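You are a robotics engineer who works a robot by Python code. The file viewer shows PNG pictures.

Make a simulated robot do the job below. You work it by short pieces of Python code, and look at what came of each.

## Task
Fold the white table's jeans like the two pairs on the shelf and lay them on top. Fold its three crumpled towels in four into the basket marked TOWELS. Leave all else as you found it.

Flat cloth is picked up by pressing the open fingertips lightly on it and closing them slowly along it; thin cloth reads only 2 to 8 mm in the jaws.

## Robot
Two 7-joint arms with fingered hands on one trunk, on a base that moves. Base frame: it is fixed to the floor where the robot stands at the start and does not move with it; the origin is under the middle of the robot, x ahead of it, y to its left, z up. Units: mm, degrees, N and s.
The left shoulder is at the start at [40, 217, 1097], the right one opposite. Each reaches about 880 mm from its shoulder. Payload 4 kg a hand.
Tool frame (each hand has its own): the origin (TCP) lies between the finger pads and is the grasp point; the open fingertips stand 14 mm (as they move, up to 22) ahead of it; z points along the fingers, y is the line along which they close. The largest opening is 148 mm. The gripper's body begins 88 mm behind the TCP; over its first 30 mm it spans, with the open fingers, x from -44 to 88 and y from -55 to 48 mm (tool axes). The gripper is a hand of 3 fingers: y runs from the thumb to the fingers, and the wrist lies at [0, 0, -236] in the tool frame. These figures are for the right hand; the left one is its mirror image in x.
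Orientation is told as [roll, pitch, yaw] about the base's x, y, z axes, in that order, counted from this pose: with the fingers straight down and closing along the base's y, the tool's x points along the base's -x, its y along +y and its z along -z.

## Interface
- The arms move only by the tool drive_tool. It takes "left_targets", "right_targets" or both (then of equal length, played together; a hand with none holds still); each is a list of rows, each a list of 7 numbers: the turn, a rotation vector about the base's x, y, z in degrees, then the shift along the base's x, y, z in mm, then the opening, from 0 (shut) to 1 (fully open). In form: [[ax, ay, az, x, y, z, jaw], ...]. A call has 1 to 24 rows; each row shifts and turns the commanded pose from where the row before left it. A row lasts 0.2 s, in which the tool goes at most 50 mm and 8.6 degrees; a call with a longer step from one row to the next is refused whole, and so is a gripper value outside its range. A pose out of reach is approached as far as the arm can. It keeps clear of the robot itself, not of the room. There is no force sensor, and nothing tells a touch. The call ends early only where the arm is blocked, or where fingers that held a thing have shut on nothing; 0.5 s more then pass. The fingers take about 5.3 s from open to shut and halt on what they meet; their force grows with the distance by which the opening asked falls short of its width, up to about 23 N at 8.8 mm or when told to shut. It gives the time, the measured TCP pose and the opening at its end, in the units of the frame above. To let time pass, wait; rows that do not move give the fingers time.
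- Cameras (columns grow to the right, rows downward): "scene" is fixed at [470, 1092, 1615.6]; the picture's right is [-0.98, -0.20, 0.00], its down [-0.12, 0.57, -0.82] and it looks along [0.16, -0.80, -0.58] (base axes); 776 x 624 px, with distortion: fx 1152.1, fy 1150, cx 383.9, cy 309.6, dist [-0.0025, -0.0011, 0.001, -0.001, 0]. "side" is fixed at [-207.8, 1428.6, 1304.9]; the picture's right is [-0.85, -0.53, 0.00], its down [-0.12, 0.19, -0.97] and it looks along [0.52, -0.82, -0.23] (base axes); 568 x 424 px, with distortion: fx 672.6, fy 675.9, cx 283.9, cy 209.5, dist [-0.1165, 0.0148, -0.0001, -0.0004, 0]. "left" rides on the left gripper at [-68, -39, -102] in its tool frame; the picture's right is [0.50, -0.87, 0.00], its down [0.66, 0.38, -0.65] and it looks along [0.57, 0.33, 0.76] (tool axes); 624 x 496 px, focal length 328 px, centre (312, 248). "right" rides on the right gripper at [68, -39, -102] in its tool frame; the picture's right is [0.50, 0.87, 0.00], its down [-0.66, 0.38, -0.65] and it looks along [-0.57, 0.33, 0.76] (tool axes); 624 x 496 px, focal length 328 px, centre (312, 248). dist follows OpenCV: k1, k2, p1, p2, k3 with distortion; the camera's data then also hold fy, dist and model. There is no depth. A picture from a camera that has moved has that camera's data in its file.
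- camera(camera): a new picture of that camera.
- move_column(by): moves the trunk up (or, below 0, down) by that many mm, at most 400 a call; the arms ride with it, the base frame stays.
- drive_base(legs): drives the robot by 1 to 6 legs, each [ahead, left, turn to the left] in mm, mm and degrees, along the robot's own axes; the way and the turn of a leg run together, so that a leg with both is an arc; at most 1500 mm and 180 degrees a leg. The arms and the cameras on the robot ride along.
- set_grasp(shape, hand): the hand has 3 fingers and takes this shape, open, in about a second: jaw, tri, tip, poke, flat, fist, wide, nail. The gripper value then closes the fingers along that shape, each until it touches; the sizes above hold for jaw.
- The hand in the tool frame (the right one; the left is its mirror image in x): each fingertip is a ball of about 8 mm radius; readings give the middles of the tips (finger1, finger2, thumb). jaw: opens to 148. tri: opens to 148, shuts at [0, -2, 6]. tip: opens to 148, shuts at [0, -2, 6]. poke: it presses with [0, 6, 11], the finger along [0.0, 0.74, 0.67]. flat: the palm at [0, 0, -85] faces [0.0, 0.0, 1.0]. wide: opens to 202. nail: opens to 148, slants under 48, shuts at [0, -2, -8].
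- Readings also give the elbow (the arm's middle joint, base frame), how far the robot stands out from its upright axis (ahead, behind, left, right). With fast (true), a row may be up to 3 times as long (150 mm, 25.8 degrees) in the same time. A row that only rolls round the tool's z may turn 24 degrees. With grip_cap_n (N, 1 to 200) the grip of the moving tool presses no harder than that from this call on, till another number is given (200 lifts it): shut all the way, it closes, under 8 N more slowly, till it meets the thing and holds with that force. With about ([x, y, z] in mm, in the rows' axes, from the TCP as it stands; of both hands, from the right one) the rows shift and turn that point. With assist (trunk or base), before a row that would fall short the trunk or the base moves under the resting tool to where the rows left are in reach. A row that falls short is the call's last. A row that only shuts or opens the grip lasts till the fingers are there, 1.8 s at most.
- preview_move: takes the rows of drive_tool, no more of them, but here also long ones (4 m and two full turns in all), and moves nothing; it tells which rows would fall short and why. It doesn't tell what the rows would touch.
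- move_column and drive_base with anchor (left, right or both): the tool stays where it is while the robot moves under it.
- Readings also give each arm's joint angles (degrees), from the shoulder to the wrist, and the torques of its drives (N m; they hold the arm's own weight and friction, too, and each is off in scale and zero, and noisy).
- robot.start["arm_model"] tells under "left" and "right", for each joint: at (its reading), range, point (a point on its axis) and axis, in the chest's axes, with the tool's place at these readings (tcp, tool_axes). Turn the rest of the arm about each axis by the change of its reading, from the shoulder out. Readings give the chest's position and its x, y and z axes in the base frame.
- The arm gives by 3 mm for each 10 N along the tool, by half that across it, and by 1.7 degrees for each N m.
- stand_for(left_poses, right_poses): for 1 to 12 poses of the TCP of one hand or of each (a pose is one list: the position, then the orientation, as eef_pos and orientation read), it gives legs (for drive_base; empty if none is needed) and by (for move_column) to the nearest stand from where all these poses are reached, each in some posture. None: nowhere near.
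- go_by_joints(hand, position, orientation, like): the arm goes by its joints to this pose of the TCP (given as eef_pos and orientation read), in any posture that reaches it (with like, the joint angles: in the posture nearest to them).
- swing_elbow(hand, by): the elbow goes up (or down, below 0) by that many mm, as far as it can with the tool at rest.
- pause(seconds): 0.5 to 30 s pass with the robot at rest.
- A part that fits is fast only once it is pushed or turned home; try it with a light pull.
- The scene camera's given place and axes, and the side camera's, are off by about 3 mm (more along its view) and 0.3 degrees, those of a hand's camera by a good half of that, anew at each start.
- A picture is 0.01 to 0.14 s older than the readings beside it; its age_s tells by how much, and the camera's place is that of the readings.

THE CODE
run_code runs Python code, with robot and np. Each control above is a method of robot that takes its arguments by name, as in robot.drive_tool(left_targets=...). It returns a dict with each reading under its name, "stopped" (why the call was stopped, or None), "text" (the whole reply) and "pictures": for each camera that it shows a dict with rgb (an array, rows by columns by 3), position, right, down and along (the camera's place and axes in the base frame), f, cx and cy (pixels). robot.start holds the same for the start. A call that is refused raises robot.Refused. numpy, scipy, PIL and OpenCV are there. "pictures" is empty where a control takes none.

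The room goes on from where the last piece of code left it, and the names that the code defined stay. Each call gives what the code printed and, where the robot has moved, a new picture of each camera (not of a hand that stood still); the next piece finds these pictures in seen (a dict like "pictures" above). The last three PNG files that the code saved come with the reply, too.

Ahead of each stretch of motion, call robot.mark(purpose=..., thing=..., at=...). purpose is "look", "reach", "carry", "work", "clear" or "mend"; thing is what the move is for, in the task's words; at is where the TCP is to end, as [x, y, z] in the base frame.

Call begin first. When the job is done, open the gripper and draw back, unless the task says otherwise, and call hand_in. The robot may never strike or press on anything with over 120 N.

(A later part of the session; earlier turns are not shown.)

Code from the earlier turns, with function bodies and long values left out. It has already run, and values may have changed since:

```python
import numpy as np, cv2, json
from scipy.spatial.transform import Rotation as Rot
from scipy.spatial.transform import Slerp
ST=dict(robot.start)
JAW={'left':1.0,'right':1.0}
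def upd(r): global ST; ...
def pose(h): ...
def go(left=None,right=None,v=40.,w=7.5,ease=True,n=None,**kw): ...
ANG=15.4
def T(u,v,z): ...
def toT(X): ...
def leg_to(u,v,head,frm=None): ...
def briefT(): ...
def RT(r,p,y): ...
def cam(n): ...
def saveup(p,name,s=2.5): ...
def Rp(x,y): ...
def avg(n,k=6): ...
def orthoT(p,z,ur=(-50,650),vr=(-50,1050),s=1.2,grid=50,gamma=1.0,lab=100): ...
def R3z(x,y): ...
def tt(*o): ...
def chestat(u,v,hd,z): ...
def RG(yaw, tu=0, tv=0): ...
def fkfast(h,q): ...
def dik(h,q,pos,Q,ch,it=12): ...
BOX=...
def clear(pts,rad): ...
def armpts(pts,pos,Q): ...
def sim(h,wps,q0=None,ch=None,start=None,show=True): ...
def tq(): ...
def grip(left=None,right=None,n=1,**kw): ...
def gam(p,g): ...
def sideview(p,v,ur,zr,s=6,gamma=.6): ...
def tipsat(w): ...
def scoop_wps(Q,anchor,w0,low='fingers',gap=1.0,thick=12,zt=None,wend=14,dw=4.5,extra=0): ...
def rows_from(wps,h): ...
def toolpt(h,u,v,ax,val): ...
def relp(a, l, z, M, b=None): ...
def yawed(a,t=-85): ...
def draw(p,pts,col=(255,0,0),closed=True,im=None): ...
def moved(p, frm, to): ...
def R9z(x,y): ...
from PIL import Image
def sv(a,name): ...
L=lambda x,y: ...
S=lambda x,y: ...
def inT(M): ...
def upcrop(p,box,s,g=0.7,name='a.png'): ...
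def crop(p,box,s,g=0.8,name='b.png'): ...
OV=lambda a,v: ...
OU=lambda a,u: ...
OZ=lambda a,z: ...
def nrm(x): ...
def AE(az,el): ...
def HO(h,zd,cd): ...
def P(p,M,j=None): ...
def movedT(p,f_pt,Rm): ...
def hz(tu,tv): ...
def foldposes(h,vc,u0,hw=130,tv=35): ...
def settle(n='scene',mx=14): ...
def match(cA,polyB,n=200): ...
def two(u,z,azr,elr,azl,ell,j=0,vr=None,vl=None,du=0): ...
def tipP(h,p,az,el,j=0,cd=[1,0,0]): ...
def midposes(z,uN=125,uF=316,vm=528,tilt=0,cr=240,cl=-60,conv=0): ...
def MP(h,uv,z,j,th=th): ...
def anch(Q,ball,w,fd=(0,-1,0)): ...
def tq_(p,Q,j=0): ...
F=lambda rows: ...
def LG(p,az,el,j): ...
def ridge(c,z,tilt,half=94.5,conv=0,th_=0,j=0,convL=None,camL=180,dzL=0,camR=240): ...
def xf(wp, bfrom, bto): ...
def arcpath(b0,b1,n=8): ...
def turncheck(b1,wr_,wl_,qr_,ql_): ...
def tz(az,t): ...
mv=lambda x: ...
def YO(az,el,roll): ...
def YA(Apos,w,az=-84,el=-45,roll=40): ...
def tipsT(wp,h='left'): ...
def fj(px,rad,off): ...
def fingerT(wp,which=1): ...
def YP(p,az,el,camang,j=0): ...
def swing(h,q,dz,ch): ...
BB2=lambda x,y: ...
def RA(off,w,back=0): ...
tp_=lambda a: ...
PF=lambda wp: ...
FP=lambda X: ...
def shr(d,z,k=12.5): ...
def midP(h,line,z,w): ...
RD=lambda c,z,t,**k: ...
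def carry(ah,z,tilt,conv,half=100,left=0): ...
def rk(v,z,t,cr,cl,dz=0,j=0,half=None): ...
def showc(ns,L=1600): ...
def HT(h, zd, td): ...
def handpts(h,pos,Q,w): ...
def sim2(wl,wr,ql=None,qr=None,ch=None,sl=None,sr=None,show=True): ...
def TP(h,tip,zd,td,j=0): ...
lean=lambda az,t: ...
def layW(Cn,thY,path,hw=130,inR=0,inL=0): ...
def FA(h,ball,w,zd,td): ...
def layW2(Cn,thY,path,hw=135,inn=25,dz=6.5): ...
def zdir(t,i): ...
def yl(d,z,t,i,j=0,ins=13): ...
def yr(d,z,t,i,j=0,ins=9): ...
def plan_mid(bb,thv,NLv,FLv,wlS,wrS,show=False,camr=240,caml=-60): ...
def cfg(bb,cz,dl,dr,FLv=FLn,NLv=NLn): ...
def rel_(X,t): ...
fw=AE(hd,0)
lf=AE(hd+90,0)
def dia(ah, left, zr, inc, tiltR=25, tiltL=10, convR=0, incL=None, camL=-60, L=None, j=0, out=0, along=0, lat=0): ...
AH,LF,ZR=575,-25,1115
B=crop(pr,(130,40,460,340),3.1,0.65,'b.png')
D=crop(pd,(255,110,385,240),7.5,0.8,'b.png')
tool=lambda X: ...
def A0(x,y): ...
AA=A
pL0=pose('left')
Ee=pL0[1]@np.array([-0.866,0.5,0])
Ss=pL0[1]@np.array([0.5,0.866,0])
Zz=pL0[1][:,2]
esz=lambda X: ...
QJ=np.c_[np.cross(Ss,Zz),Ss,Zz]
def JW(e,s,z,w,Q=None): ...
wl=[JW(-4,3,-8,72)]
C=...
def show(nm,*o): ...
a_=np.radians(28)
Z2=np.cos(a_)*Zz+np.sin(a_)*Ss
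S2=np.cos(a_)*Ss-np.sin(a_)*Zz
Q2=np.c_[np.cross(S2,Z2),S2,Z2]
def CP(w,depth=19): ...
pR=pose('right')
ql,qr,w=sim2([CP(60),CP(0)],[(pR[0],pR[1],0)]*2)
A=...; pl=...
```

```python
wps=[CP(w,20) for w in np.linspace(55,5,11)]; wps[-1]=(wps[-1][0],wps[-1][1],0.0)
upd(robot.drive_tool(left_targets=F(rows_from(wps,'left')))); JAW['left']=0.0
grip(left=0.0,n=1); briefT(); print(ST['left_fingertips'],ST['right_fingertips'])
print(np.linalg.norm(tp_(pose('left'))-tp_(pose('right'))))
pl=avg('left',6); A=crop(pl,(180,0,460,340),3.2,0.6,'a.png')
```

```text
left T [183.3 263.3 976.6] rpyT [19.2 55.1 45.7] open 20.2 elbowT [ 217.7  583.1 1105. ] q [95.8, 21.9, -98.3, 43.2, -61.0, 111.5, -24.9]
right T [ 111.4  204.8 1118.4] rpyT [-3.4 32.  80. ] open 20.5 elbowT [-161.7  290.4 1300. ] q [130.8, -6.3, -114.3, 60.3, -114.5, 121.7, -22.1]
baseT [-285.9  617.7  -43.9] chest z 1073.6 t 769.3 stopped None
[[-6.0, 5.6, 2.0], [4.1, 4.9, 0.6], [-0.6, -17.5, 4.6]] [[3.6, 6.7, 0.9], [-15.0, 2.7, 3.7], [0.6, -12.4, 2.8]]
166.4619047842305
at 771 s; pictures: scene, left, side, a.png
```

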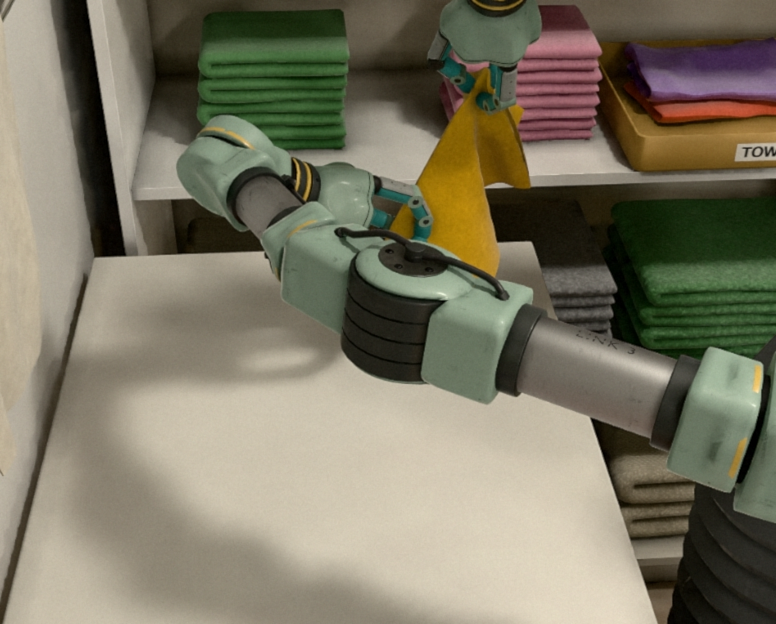

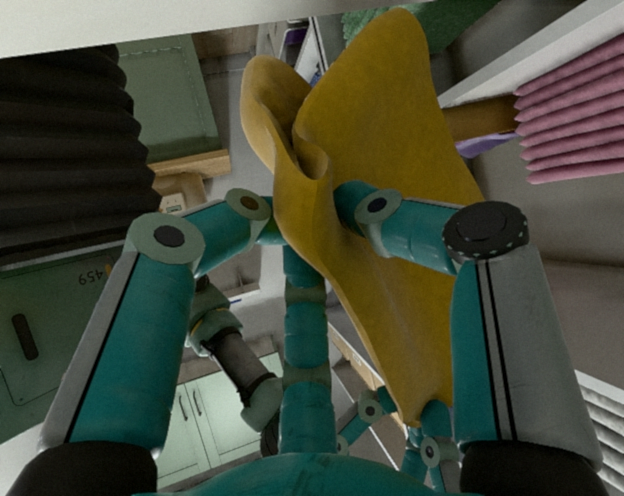

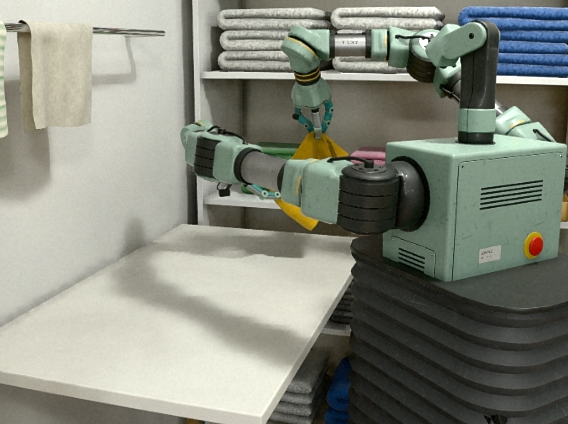

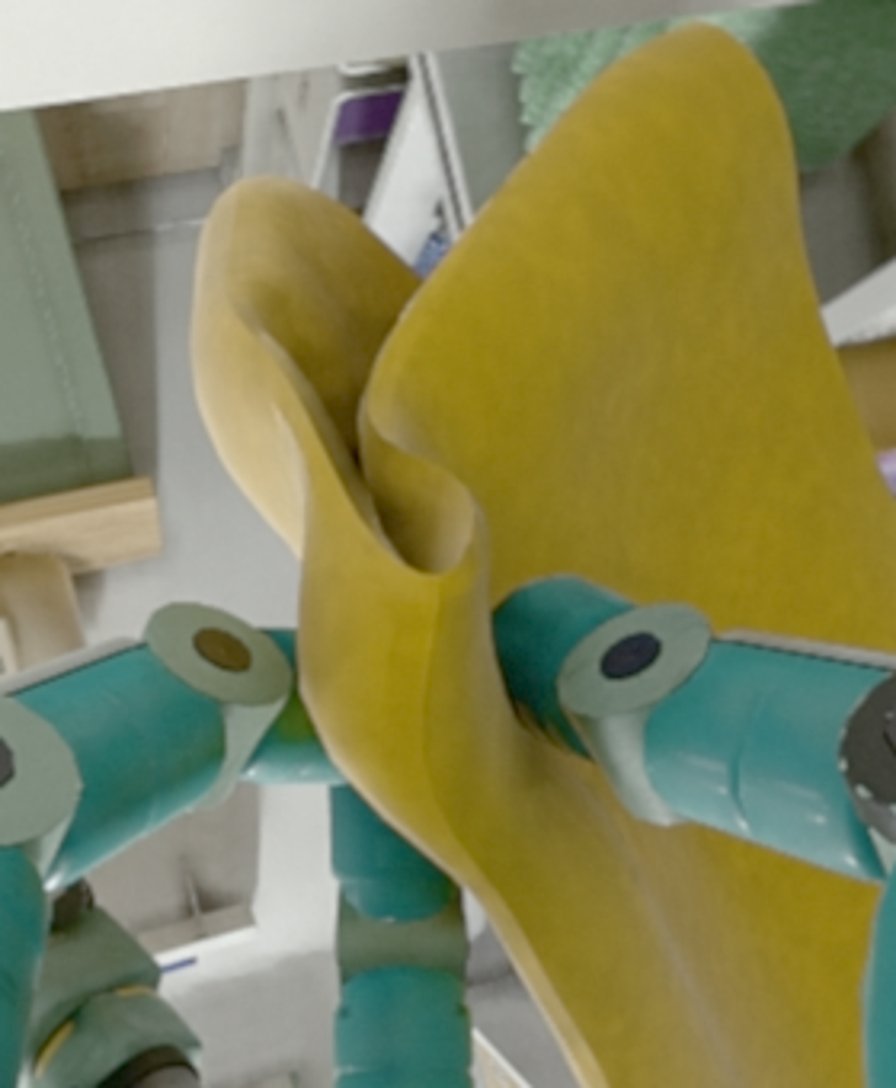

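```python
CAML=-30; H=84.0
W=[dia(AH,LF-5,ZR,40,22,-8,convR=14,incL=42,camL=-30), dia(540,-55,1108,15,32,22,convR=2,incL=20,camL=-30), carry(490,1100,44,8,half=H)]
print([round(np.linalg.norm(tp_(a)-tp_(b_))) for a,b_ in W])
ql,qr,w=sim2([x[1] for x in W],[x[0] for x in W]); print(w)
b1=(-313,555,-91); lg=turncheck(b1,W[-1][0],W[-1][1],qr,ql); print(lg)
uc=-302; ch=chestat(*b1,1073)
tp=[rk(-70,1112,60,7,6),rk(-160,1102,72,5,4),rk(-300,1072,78,3,3),rk(-310,1050,75,3,3),rk(-280,1036,72,3,3),rk(-240,1003,66,3,3),rk(-208,970,61,3,3),rk(-186,945,58,3,3)]
a_,b_,w2=sim2([x[1] for x in tp],[x[0] for x in tp],ql,qr,ch=ch); print(w2)
if w[0]<3 and w[1]>25 and w[2]>20:
    robot.mark(purpose='carry',thing='yellow towel to the basket marked TOWELS',at=list(tp[-1][0][0]))
    go(left=[x[1] for x in W],right=[x[0] for x in W],v=18,w=5.5); briefT(); print(ST['left_fingertips'],ST['right_fingertips'])
    pl=avg('left',4); pr=avg('right',4); ps=avg('scene',4); pd=avg('side',4)
```

```text
[168, 168, 166]
 L [ 200.  292. 1011.] [ 106   31 -101   63  -66   96   -3] 0.1  R [ 107.  200. 1120.] [ 128    3 -106   68 -114  115  -12] 0.0 (186, 'wall') gap 113
 L [ 177.  323. 1070.] [ 129   37 -109  101  -91   74   46] 0.1  R [  63.  206. 1113.] [ 126   20  -96   97 -120  105   13] 0.0 (145, 'up1') gap 97
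 L [ 125.  338. 1100.] [ 142   31 -113  124 -116   74   73] 0.0  R [   9.  217. 1100.] [ 124   34  -90  124 -130   98   30] 0.0 (100, 'up1') gap 96
[  0.1 100.   95.5]
[-286.  618.  -44.] [(99, 'up1'), (232, 'table')]
[-286.  609.  -50.] [(99, 'up1'), (228, 'table')]
[-288.  600.  -56.] [(103, 'up1'), (225, 'table')]
[-290.  592.  -62.] [(111, 'panel'), (223, 'table')]
[-293.  584.  -67.] [(121, 'panel'), (222, 'table')]
[-297.  576.  -73.] [(141, 'panel'), (218, 'up1')]
[-301.  568.  -79.] [(154, 'up1'), (191, 'up1')]
[-307.  561.  -85.] [(152, 'up1'), (168, 'up1')]
[-313.  555.  -91.] [(154, 'up1'), (151, 'up1')]
[48.8987069426968, -50.45758383013461, -47.099999999999994]
 L [-218.  -70. 1112.] [ 133   28 -120  110 -139   66   76] 0.0  R [-386.  -70. 1112.] [ 116   28  -96  107 -149   85   29] 0.0 (52, 'up1') gap 93
 L [-218. -160. 1102.] [ 123   24 -122   97 -159   63   84] 0.0  R [-386. -160. 1102.] [ 112   22 -105   94 -163   71   39] 0.1 (36, 'up1') gap 85
 L [-218. -300. 1072.] [ 106   12 -118   56 -158   40   82] 0.1  R [-386. -300. 1072.] [ 100    7 -105   50 -160   43   39] 0.1 (31, 'up1') gap 73
 L [-218. -310. 1050.] [ 104   10 -119   50 -150   37   77] 0.1  R [-386. -310. 1050.] [  98    4 -105   43 -152   40   34] 0.1 (37, 'panel') gap 73
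 L [-218. -280. 1036.] [ 107   14 -120   62 -153   43   80] 0.0  R [-386. -280. 1036.] [ 100    9 -107   57 -156   48   37] 0.1 (36, 'panel') gap 73
 L [-218. -240. 1003.] [ 109   17 -122   74 -152   49   80] 0.0  R [-386. -240. 1003.] [ 102   14 -109   69 -155   56   38] 0.0 (42, 'panel') gap 73
 L [-218. -208.  970.] [ 109   19 -123   82 -151   53   81] 0.0  R [-386. -208.  970.] [ 102   16 -110   77 -154   60   39] 0.0 (52, 'panel') gap 73
 L [-218. -186.  945.] [ 109   20 -124   86 -151   55   83] 0.0  R [-386. -186.  945.] [ 102   17 -111   82 -154   63   41] 0.0 (48, 'trayF') gap 73
[ 0.1 31.  72.8]
left T [ 123.2  338.8 1098.9] rpyT [-44.2   5.7  40.6] open 18.6 elbowT [ 153.5  719.1 1330. ] q [143.0, 30.4, -113.6, 124.8, -115.7, 73.4, 73.8]
right T [   7.5  217.4 1102.2] rpyT [-42.4  15.3  73.9] open 18.6 elbowT [-343.5  123.7 1250. ] q [123.1, 33.9, -88.2, 124.1, -130.8, 100.1, 28.4]
baseT [-285.9  617.7  -43.9] chest z 1073.4 t 774.4 stopped None
[[-6.6, 3.9, 1.0], [5.0, 3.0, 0.8], [0.6, -18.8, 6.4]] [[4.3, 5.9, 0.9], [-14.5, 1.9, 3.6], [0.4, -13.2, 3.5]]
at 776 s; pictures: scene, right, left, side
```

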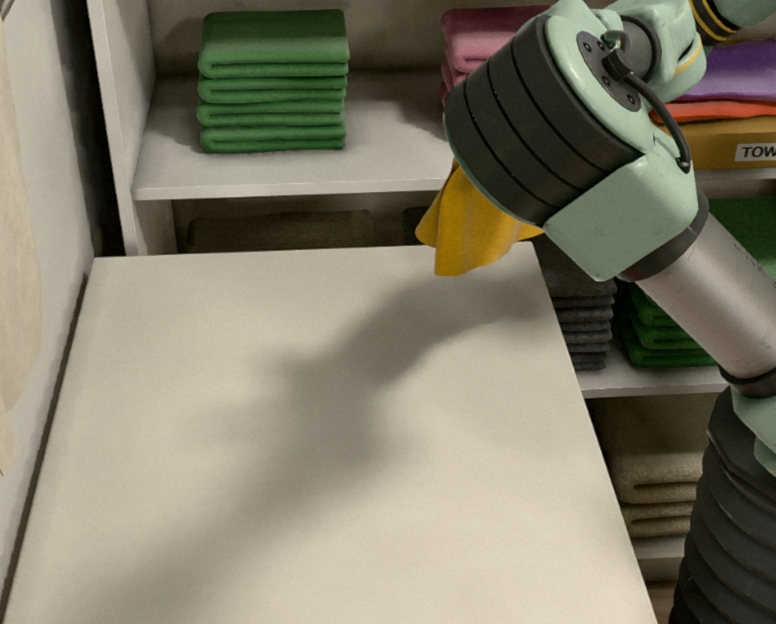

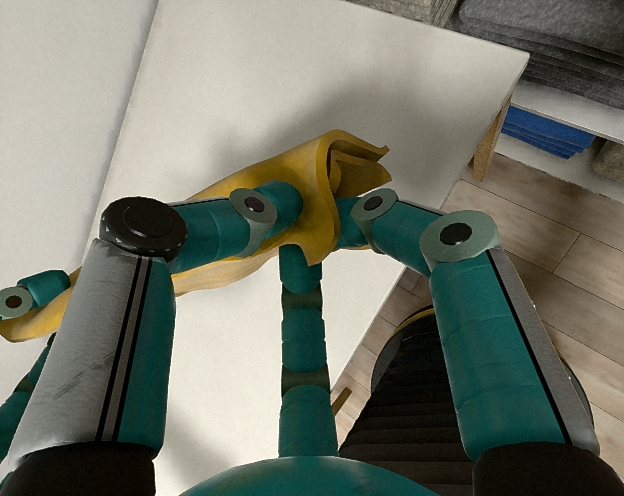

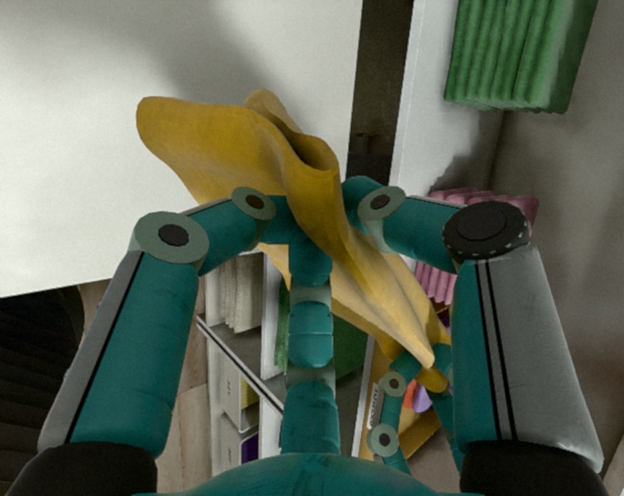

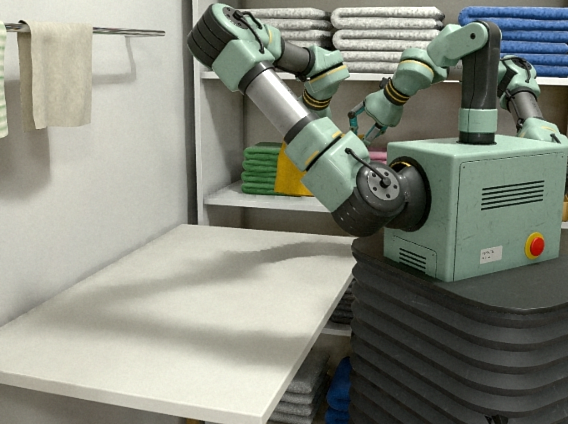

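```python
for nm,obs in [('front far',[(pl,146,98),(ps,437,274)]),('back far',[(pl,262,89),(ps,417,238)])]:
    X,e=tt(*obs); d=X-tp_(pose('left')); print(nm,X,e,np.round([d@lf,d@fw,d[2],np.linalg.norm(d)]))
upd(robot.drive_base(legs=[leg_to(-313,555,ANG-91)])); briefT(); print(ST['left_fingertips'],ST['right_fingertips']); settle()
pr=avg('right',3); pl=avg('left',3); ps=avg('scene',3)
sv(orthoT(pl,912,(-560,-100),(-420,0),2.2,50),'b.png'); sv(orthoT(pr,912,(-560,-100),(-420,0),2.2,50),'c.png')
```

```text
front far [172.  369.6 998.8] [0.5, 0.5] [ 57.  10. -96. 112.]
back far [186.1 301.6 998.9] [1.2, 1.2] [ 18.  67. -96. 118.]
left T [-250.9   63.7 1098.5] rpyT [-44.2   5.8  -7.4] open 18.2 elbowT [  51.7  296.9 1329. ] q [142.9, 30.4, -113.6, 124.8, -115.7, 73.4, 73.7]
right T [-419.    69.  1100.3] rpyT [-42.   15.3  26. ] open 18.6 elbowT [-722.9  267.6 1249. ] q [123.0, 33.9, -88.2, 124.2, -130.7, 100.2, 28.3]
baseT [-315.7  561.8  -92.5] chest z 1073.3 t 778.7 stopped None
[[-5.0, 3.9, 1.0], [5.5, 2.9, 2.9], [0.6, -18.8, 6.4]] [[5.3, 5.5, 1.4], [-13.1, 4.3, 4.1], [0.4, -13.2, 3.5]]
still after 1
at 780 s; pictures: scene, right, left, side, b.png, c.png
```

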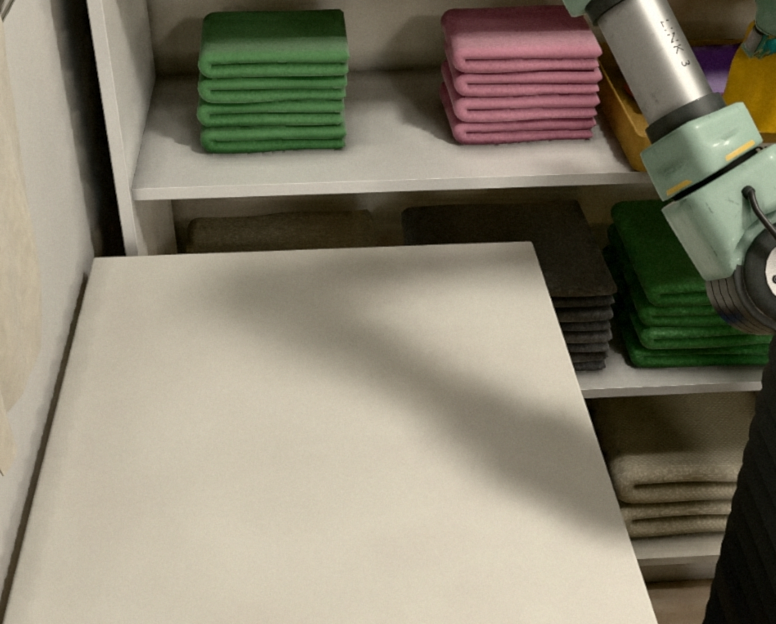

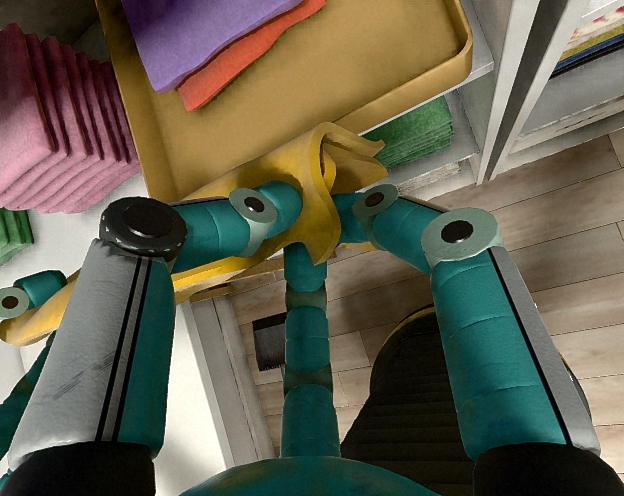

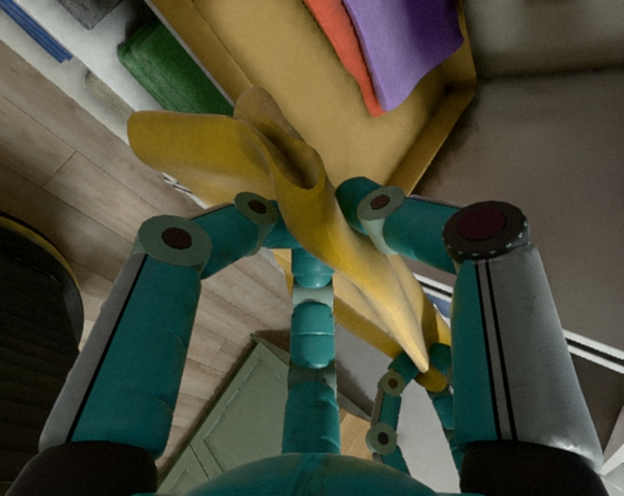

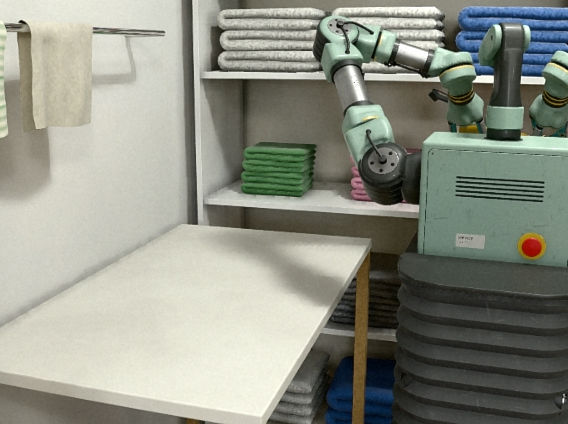

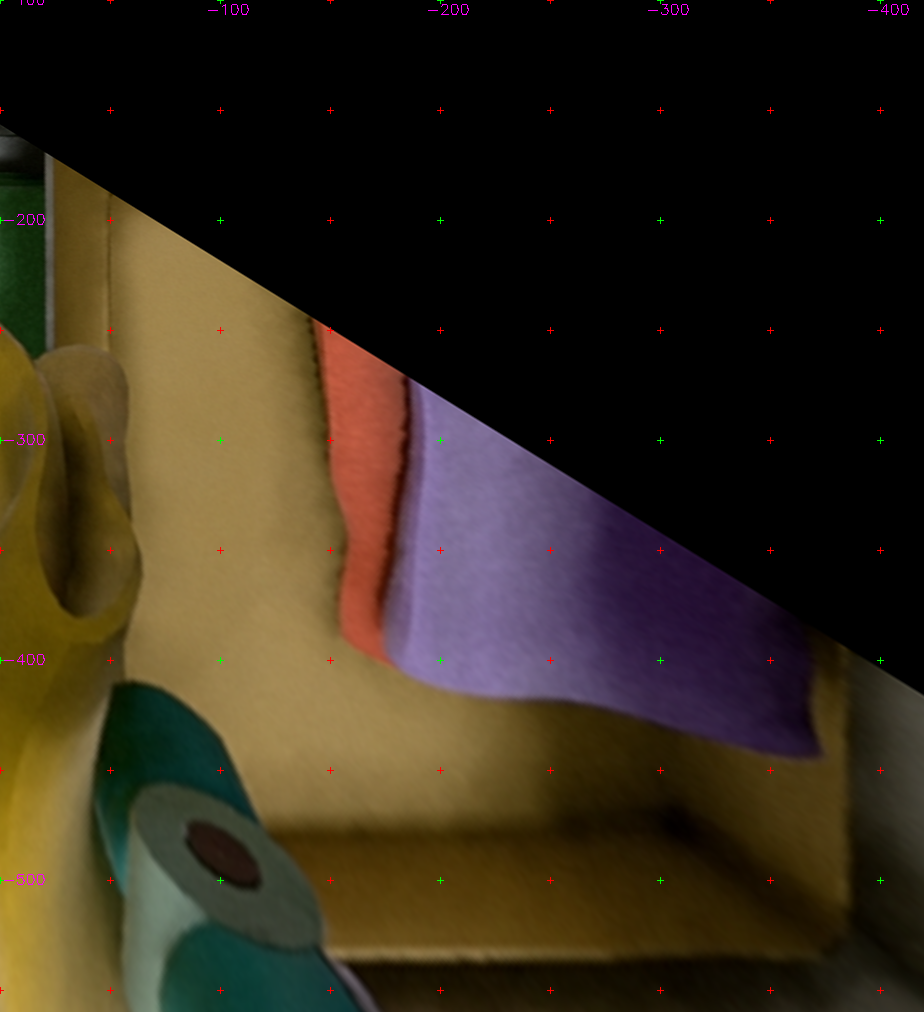

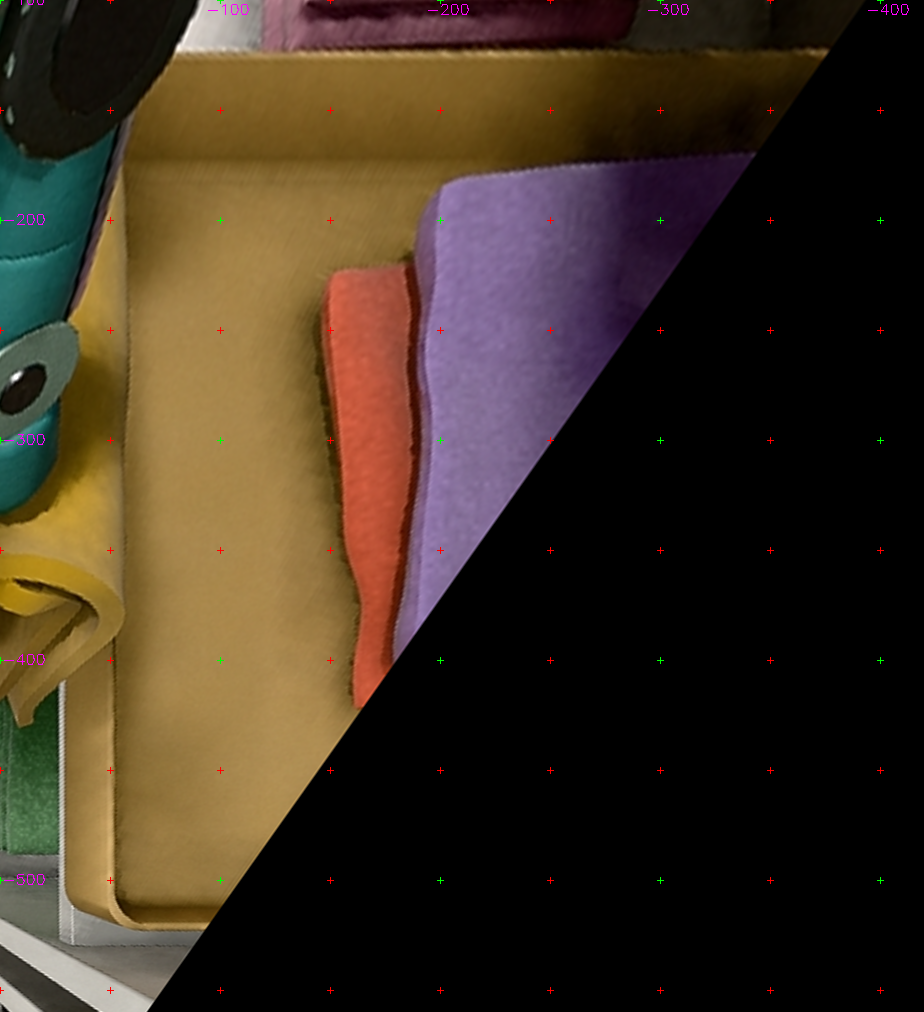

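```python
uc=-300
tp=[rk(-70,1110,58,7,6),rk(-160,1100,70,5,4),rk(-262,1078,74,3,3)]
a_,b_,w2=sim2([x[1] for x in tp],[x[0] for x in tp]); print(w2)
if w2[0]<3 and w2[1]>20:
    go(left=[x[1] for x in tp],right=[x[0] for x in tp],v=20,w=4.5); briefT(); print(ST['left_fingertips'],ST['right_fingertips']); settle()
    pr=avg('right',6); pl=avg('left',6); ps=avg('scene',6)
    A=crop(pr,(0,0,624,496),1.8,0.6,'a.png'); B=crop(pl,(0,0,624,496),1.8,0.6,'b.png'); C=crop(ps,(596,0,776,170),6,0.6,'c.png')
```

```text
L [-216.  -70. 1110.] [ 135   30 -121  110 -135   66   74] 0.0  R [-384.  -70. 1110.] [ 115   25  -93  104 -148   86   26] 0.0 (49, 'up1') gap 93
 L [-216. -160. 1100.] [ 124   26 -123   98 -155   62   83] 0.0  R [-384. -160. 1100.] [ 107   21  -96   91 -163   75   31] 0.0 (32, 'up1') gap 85
 L [-216. -262. 1078.] [ 112   18 -121   71 -156   48   81] 0.0  R [-384. -262. 1078.] [ 100   10  -96   62 -162   56   29] 0.0 (24, 'up1') gap 73
[ 0.  24.  72.8]
STOPPED stopped in row 11 (right hand): the arm was blocked; the commanded pose is now the measured one
left T [-215.4  -94.  1107.7] rpyT [-61.3   2.4  -4.8] open 17.9 elbowT [  45.4  247.8 1284. ] q [132.0, 29.3, -120.7, 108.2, -141.4, 66.5, 75.6]
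right T [-381.8  -93.  1108.6] rpyT [-58.9  23.4  20.9] open 18.2 elbowT [-670.1  214.6 1207. ] q [113.1, 24.4, -94.1, 102.6, -152.5, 84.4, 27.1]
baseT [-315.8  561.7  -92.5] chest z 1073.1 t 782.8 stopped stopped in row 11 (right hand): the arm was blocked; the commanded pose is now the measured one
[[-3.9, 3.5, 0.7], [5.5, 1.4, 1.3], [0.6, -18.8, 6.4]] [[5.5, 5.0, 2.3], [-12.8, 3.2, 3.5], [0.2, -13.7, 4.1]]
still after 2
at 786 s; pictures: scene, right, left, side, a.png, b.png, c.png
```

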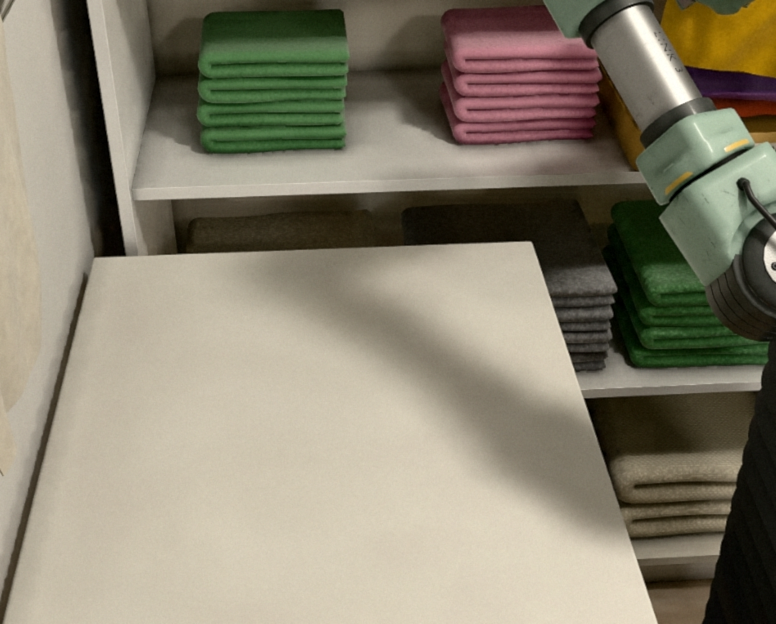

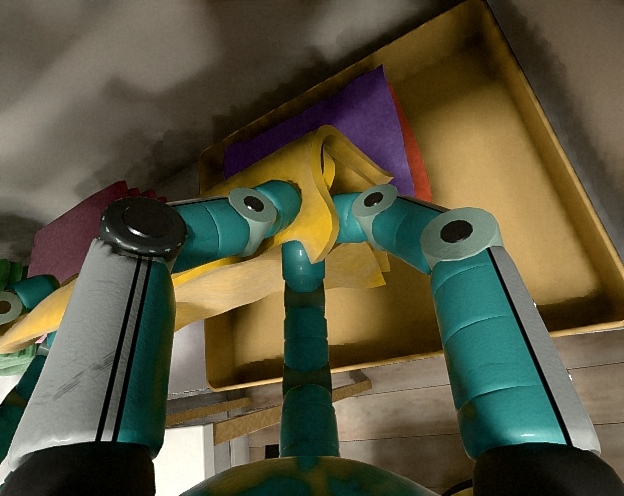

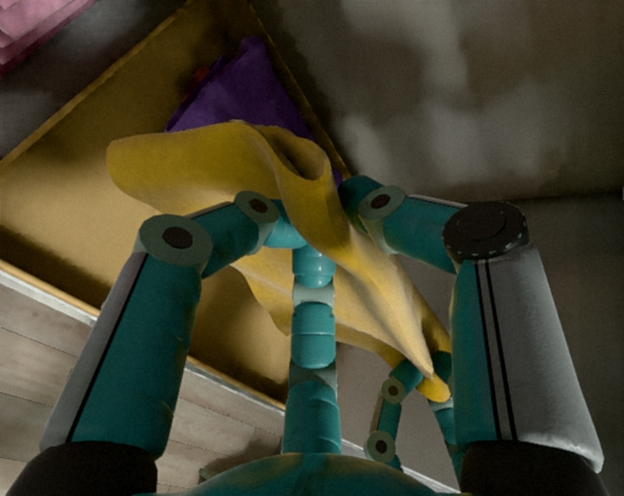

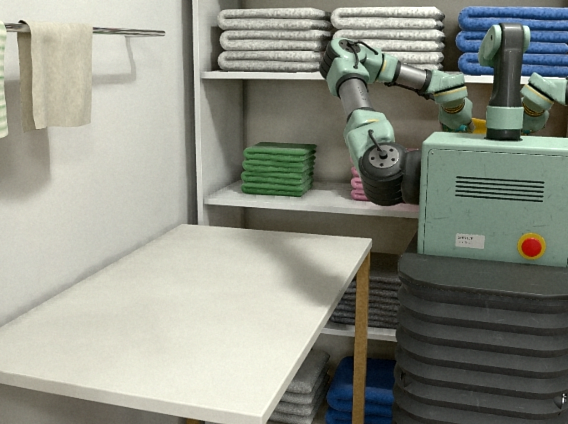

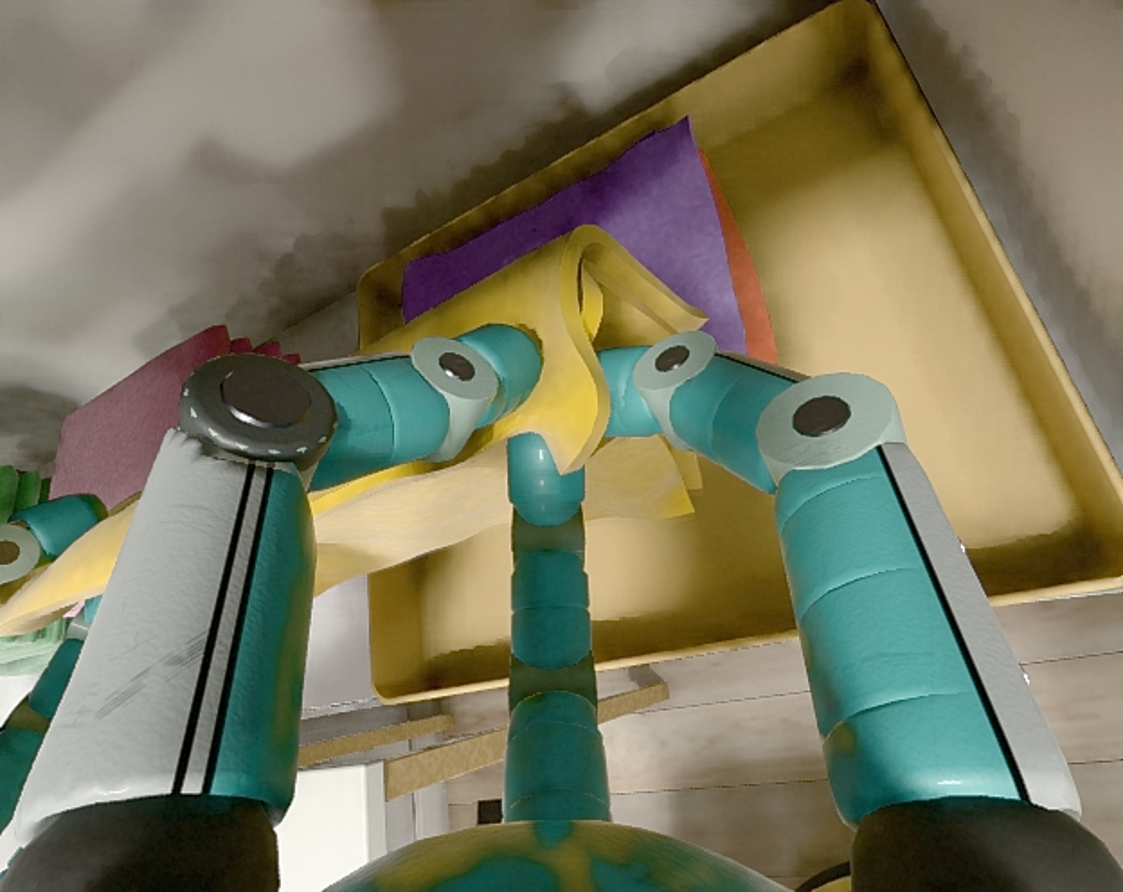

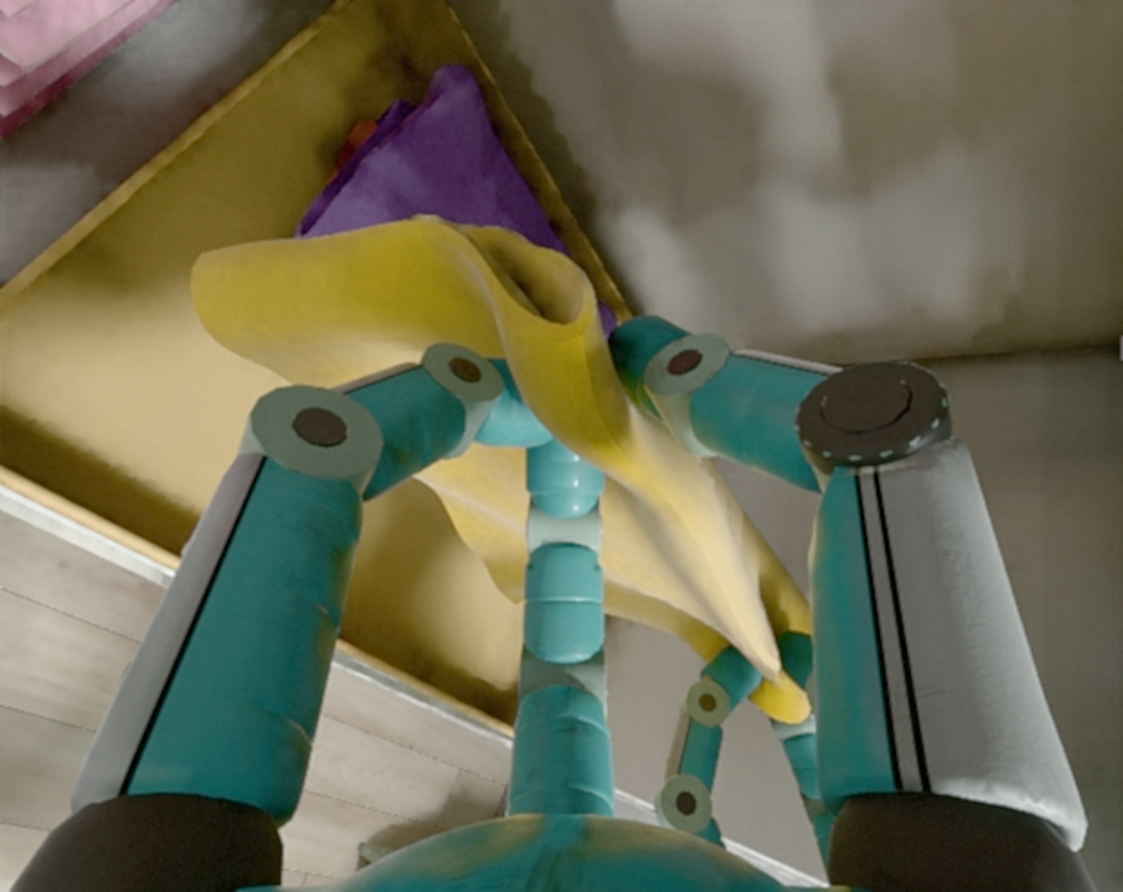

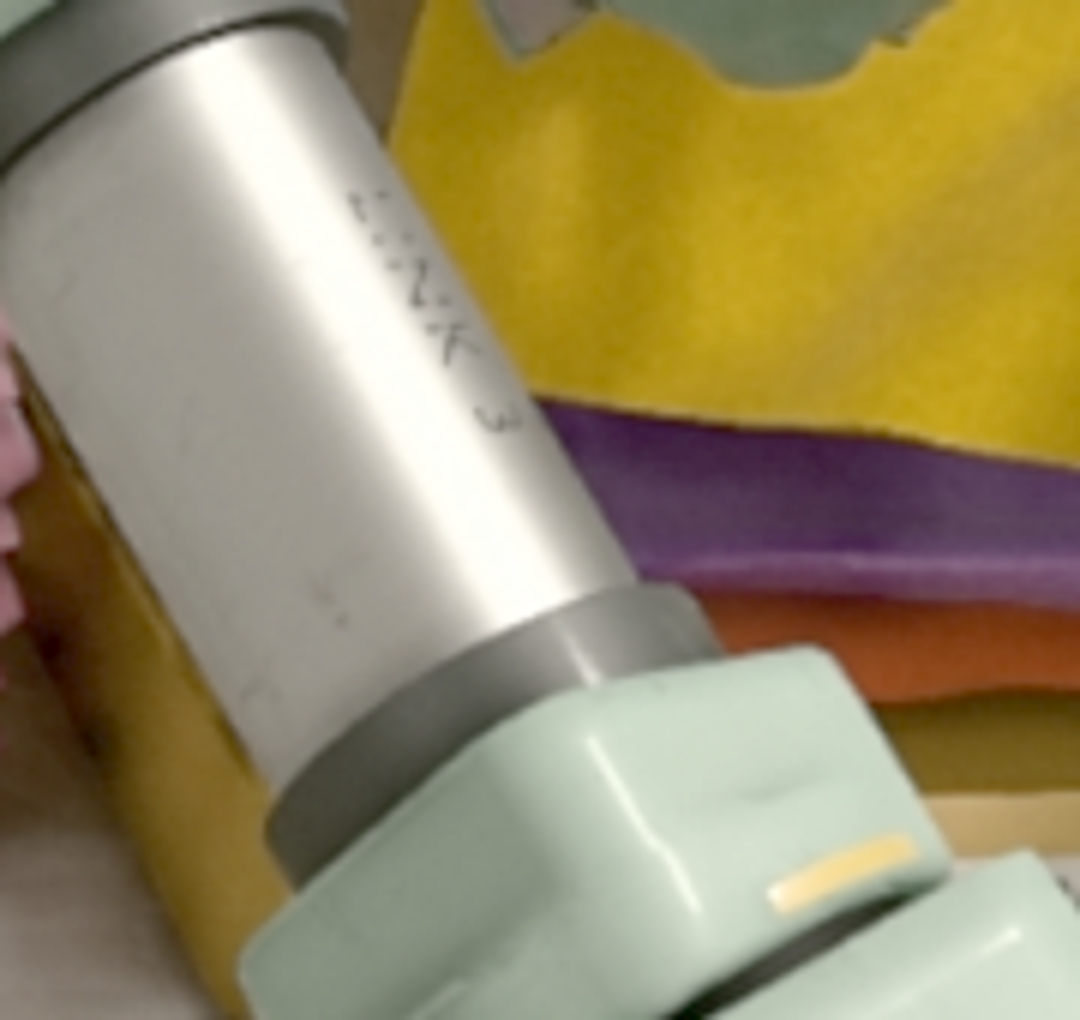

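```python
print(ST['text'][:900])
print(BOX)
def camclear(h,wp):
    c=toT(wp[0]+wp[1]@np.array([68 if h=='right' else -68,-39,-102.])); return c.round(0),clear(c[None],np.array([0.]))
for h in ('right','left'): print(h,camclear(h,pose(h)),ST.get(h+'_joint torques'))
for x in tp: print('planned',camclear('right',x[0]),camclear('left',x[1]))
pd=avg('side',10); D=crop(pd,(400,20,568,160),6,0.8,'a.png')
s0=robot.start['pictures']['side']
Image.fromarray(np.vstack([np.asarray(s0['rgb'])[0:215,190:568],pd['rgb'][0:215,190:568]])).resize((378*3,430*3),Image.BICUBIC).save('b.png')
```

```text
clock: 782.8
left_eef_pos: [357.3, -379.8, 1107.7]
left_orientation: [-61.3, 2.4, 10.6]
left_opening: 17.9
left_shape: jaw
left_fingertips: [[-3.9, 3.5, 0.7], [5.5, 1.4, 1.3], [0.6, -18.8, 6.4]]
left_joint angles: [132.0, 29.3, -120.7, 108.2, -141.4, 66.5, 75.6]
left_joint torques: [13.76, -1.19, 5.58, -4.46, -0.57, -0.08, -0.12]
left_elbow: [518.0, 19.0, 1284.0]
right_eef_pos: [196.6, -423.1, 1108.6]
right_orientation: [-58.9, 23.4, 36.3]
right_opening: 18.2
right_shape: jaw
right_fingertips: [[5.5, 5.0, 2.3], [-12.8, 3.2, 3.5], [0.2, -13.7, 4.1]]
right_joint angles: [113.1, 24.4, -94.1, 102.6, -152.5, 84.4, 27.1]
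right_joint torques: [17.21, 1.84, 4.63, -3.18, -0.74, 0.24, -0.02]
right_elbow: [-163.0, -203.0, 1207.0]
left joints allow a turn about the tool's z of: [270.0, -130.0]
right joints allow a turn about the tool's z of: [160.0, -250.0]
trunk travel left (down, up): [-243.0, 262
{'up1': ((-560, 550), (-420, -45), (1229, 1500)), 'mid1': ((-560, 550), (-420, -45), (848, 867)), 'pink': ((-100, 110), (-330, -110), (866, 1035)), 'green': ((250, 460), (-330, -110), (866, 1035)), 'panel': ((-593, -535), (-420, -38), (0, 2000)), 'panel0': ((530, 555), (-420, -38), (0, 2000)), 'up2': ((-1660, -593), (-420, -40), (1229, 1500)), 'mid2': ((-1660, -593), (-420, -40), (856, 876)), 'table': ((0, 580), (0, 983), (770, 799)), 'wall': ((600, 700), (-400, 1500), (0, 2500)), 'stack2': ((-1100, -850), (-350, -135), (875, 990)), 'back': ((-1660, 550), (-460, -385), (0, 2000)), 'cab': ((-1900, -1260), (260, 1270), (0, 950)), 'stub': ((-1900, -810), (1460, 1580), (0, 2500)), 'trayF': ((-530, -135), (-56, -43), (866, 920)), 'trayL': ((-145, -135), (-380, -43), (866, 920)), 'trayR': ((-530, -518), (-380, -43), (866, 920)), 'trayB': ((-530, -135), (-380, -370), (866, 920))}
right (array([-432.,  -40., 1215.]), (15, 'up1')) [17.21, 1.84, 4.63, -3.18, -0.74, 0.24, -0.02]
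left (array([-138.,  -29., 1188.]), (44, 'up1')) [13.76, -1.19, 5.58, -4.46, -0.57, -0.08, -0.12]
planned (array([-435.,  -24., 1219.]), (23, 'up1')) (array([-138.,  -11., 1193.]), (50, 'up1'))
planned (array([-432.,  -91., 1197.]), (32, 'up1')) (array([-141.,  -82., 1170.]), (59, 'up1'))
planned (array([-429., -185., 1171.]), (58, 'up1')) (array([-143., -178., 1143.]), (86, 'up1'))
at 786 s; pictures: a.png, b.png
```

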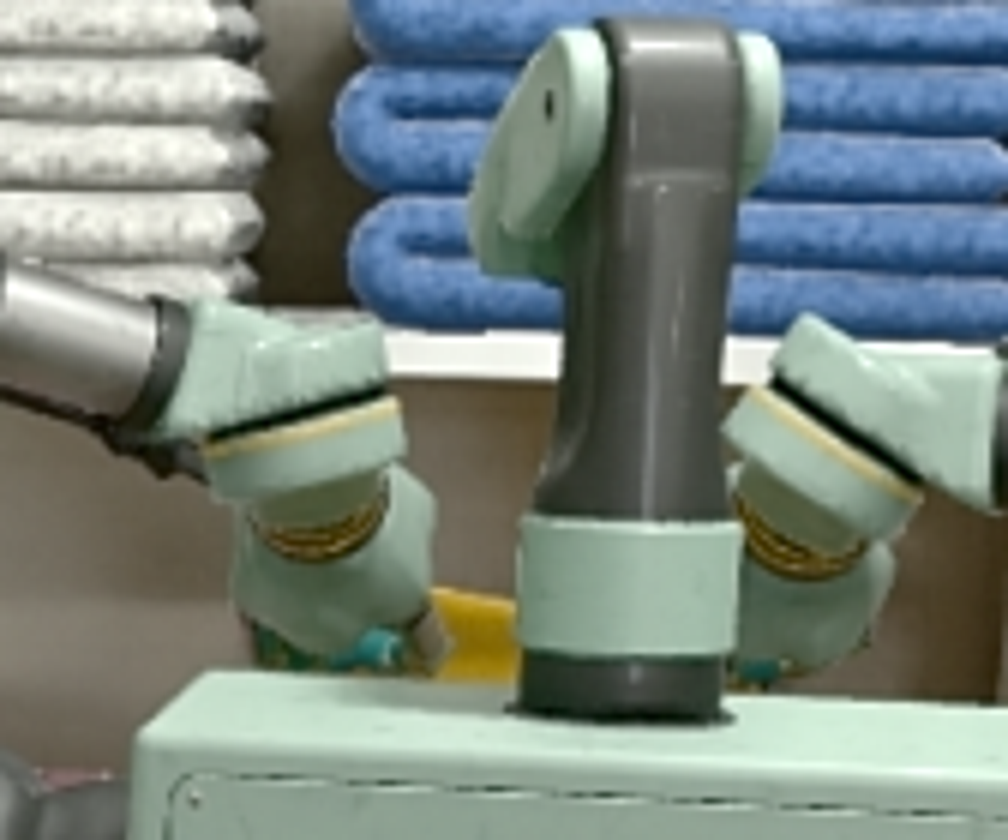

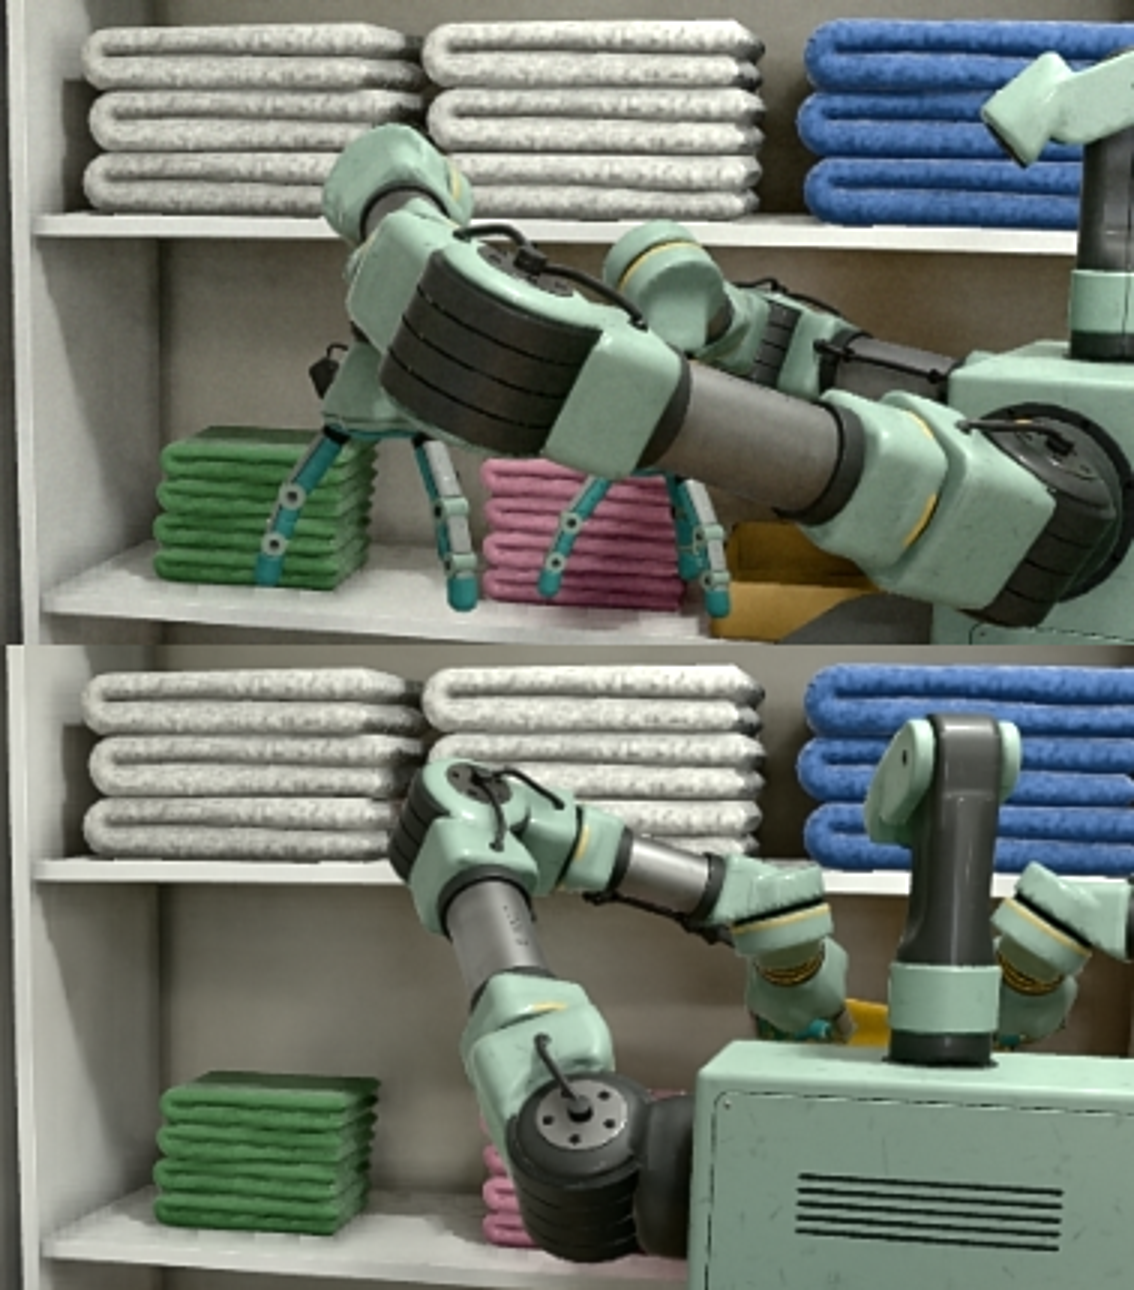

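```python
def camchk(tp):
    o=[]; a={'right':pose('right'),'left':pose('left')}
    for x in tp:
        for h,k in (('right',0),('left',1)):
            m=min(camclear(h,(a[h][0]+(x[k][0]-a[h][0])*s,Slerp([0,1],Rot.from_matrix([a[h][1],x[k][1]]))(s).as_matrix()))[1] for s in np.linspace(0.25,1,7)); o.append((h[0],m)); a[h]=x[k]
    return o
tp=[rk(-86,1076,63,6,5),rk(-165,1070,71,5,4),rk(-262,1064,75,3,3)]
a_,b_,w2=sim2([x[1] for x in tp],[x[0] for x in tp]); print(w2); print(camchk(tp))
if w2[0]<3 and w2[1]>25:
    robot.mark(purpose='carry',thing='yellow towel to the basket marked TOWELS',at=list(rk(-186,945,58,3,3)[0][0]))
    go(left=[x[1] for x in tp],right=[x[0] for x in tp],v=14,w=4); briefT(); print(ST['left_fingertips'],ST['right_fingertips']); settle()
    pr=avg('right',6); pl=avg('left',6); ps=avg('scene',6)
    A=crop(pr,(0,0,624,496),1.8,0.6,'a.png'); B=crop(pl,(0,0,624,496),1.8,0.6,'b.png'); C=crop(ps,(596,0,776,170),6,0.6,'c.png')
```

```text
L [-216.  -86. 1076.] [ 129   29 -123  113 -151   69   83] 0.0  R [-384.  -86. 1076.] [ 110   25  -97  107 -159   85   32] 0.0 (56, 'up1') gap 89
 L [-216. -165. 1070.] [ 120   26 -123   99 -162   64   86] 0.0  R [-384. -165. 1070.] [ 112   19 -110   92 -163   67   46] 0.1 (60, 'up1') gap 85
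 L [-216. -262. 1064.] [ 110   19 -120   72 -161   49   84] 0.0  R [-384. -262. 1064.] [ 104   10 -108   63 -160   51   42] 0.0 (44, 'up1') gap 73
[ 0.1 44.  72.8]
[('r', (24, 'up1')), ('l', (53, 'up1')), ('r', (52, 'up1')), ('l', (79, 'up1')), ('r', (66, 'up1')), ('l', (93, 'up1'))]
left T [-217.7 -262.6 1062.1] rpyT [-74.7   0.8  -3. ] open 17.6 elbowT [ -20.2  171.5 1188. ] q [111.3, 18.9, -120.4, 73.9, -160.6, 50.5, 83.7]
right T [-383.9 -262.9 1062.2] rpyT [-72.2  28.3  11.8] open 18.2 elbowT [-588.3  172.4 1147. ] q [102.8, 10.9, -104.5, 64.8, -161.6, 54.2, 38.7]
baseT [-315.8  561.7  -92.5] chest z 1072.4 t 790.0 stopped None
[[-3.9, 3.5, 0.7], [5.5, 1.4, 1.3], [0.1, -19.6, 5.7]] [[5.5, 5.0, 2.3], [-13.4, 1.8, 2.9], [0.2, -13.7, 4.1]]
still after 1
at 790 s; pictures: scene, right, left, side, a.png, b.png, c.png
```

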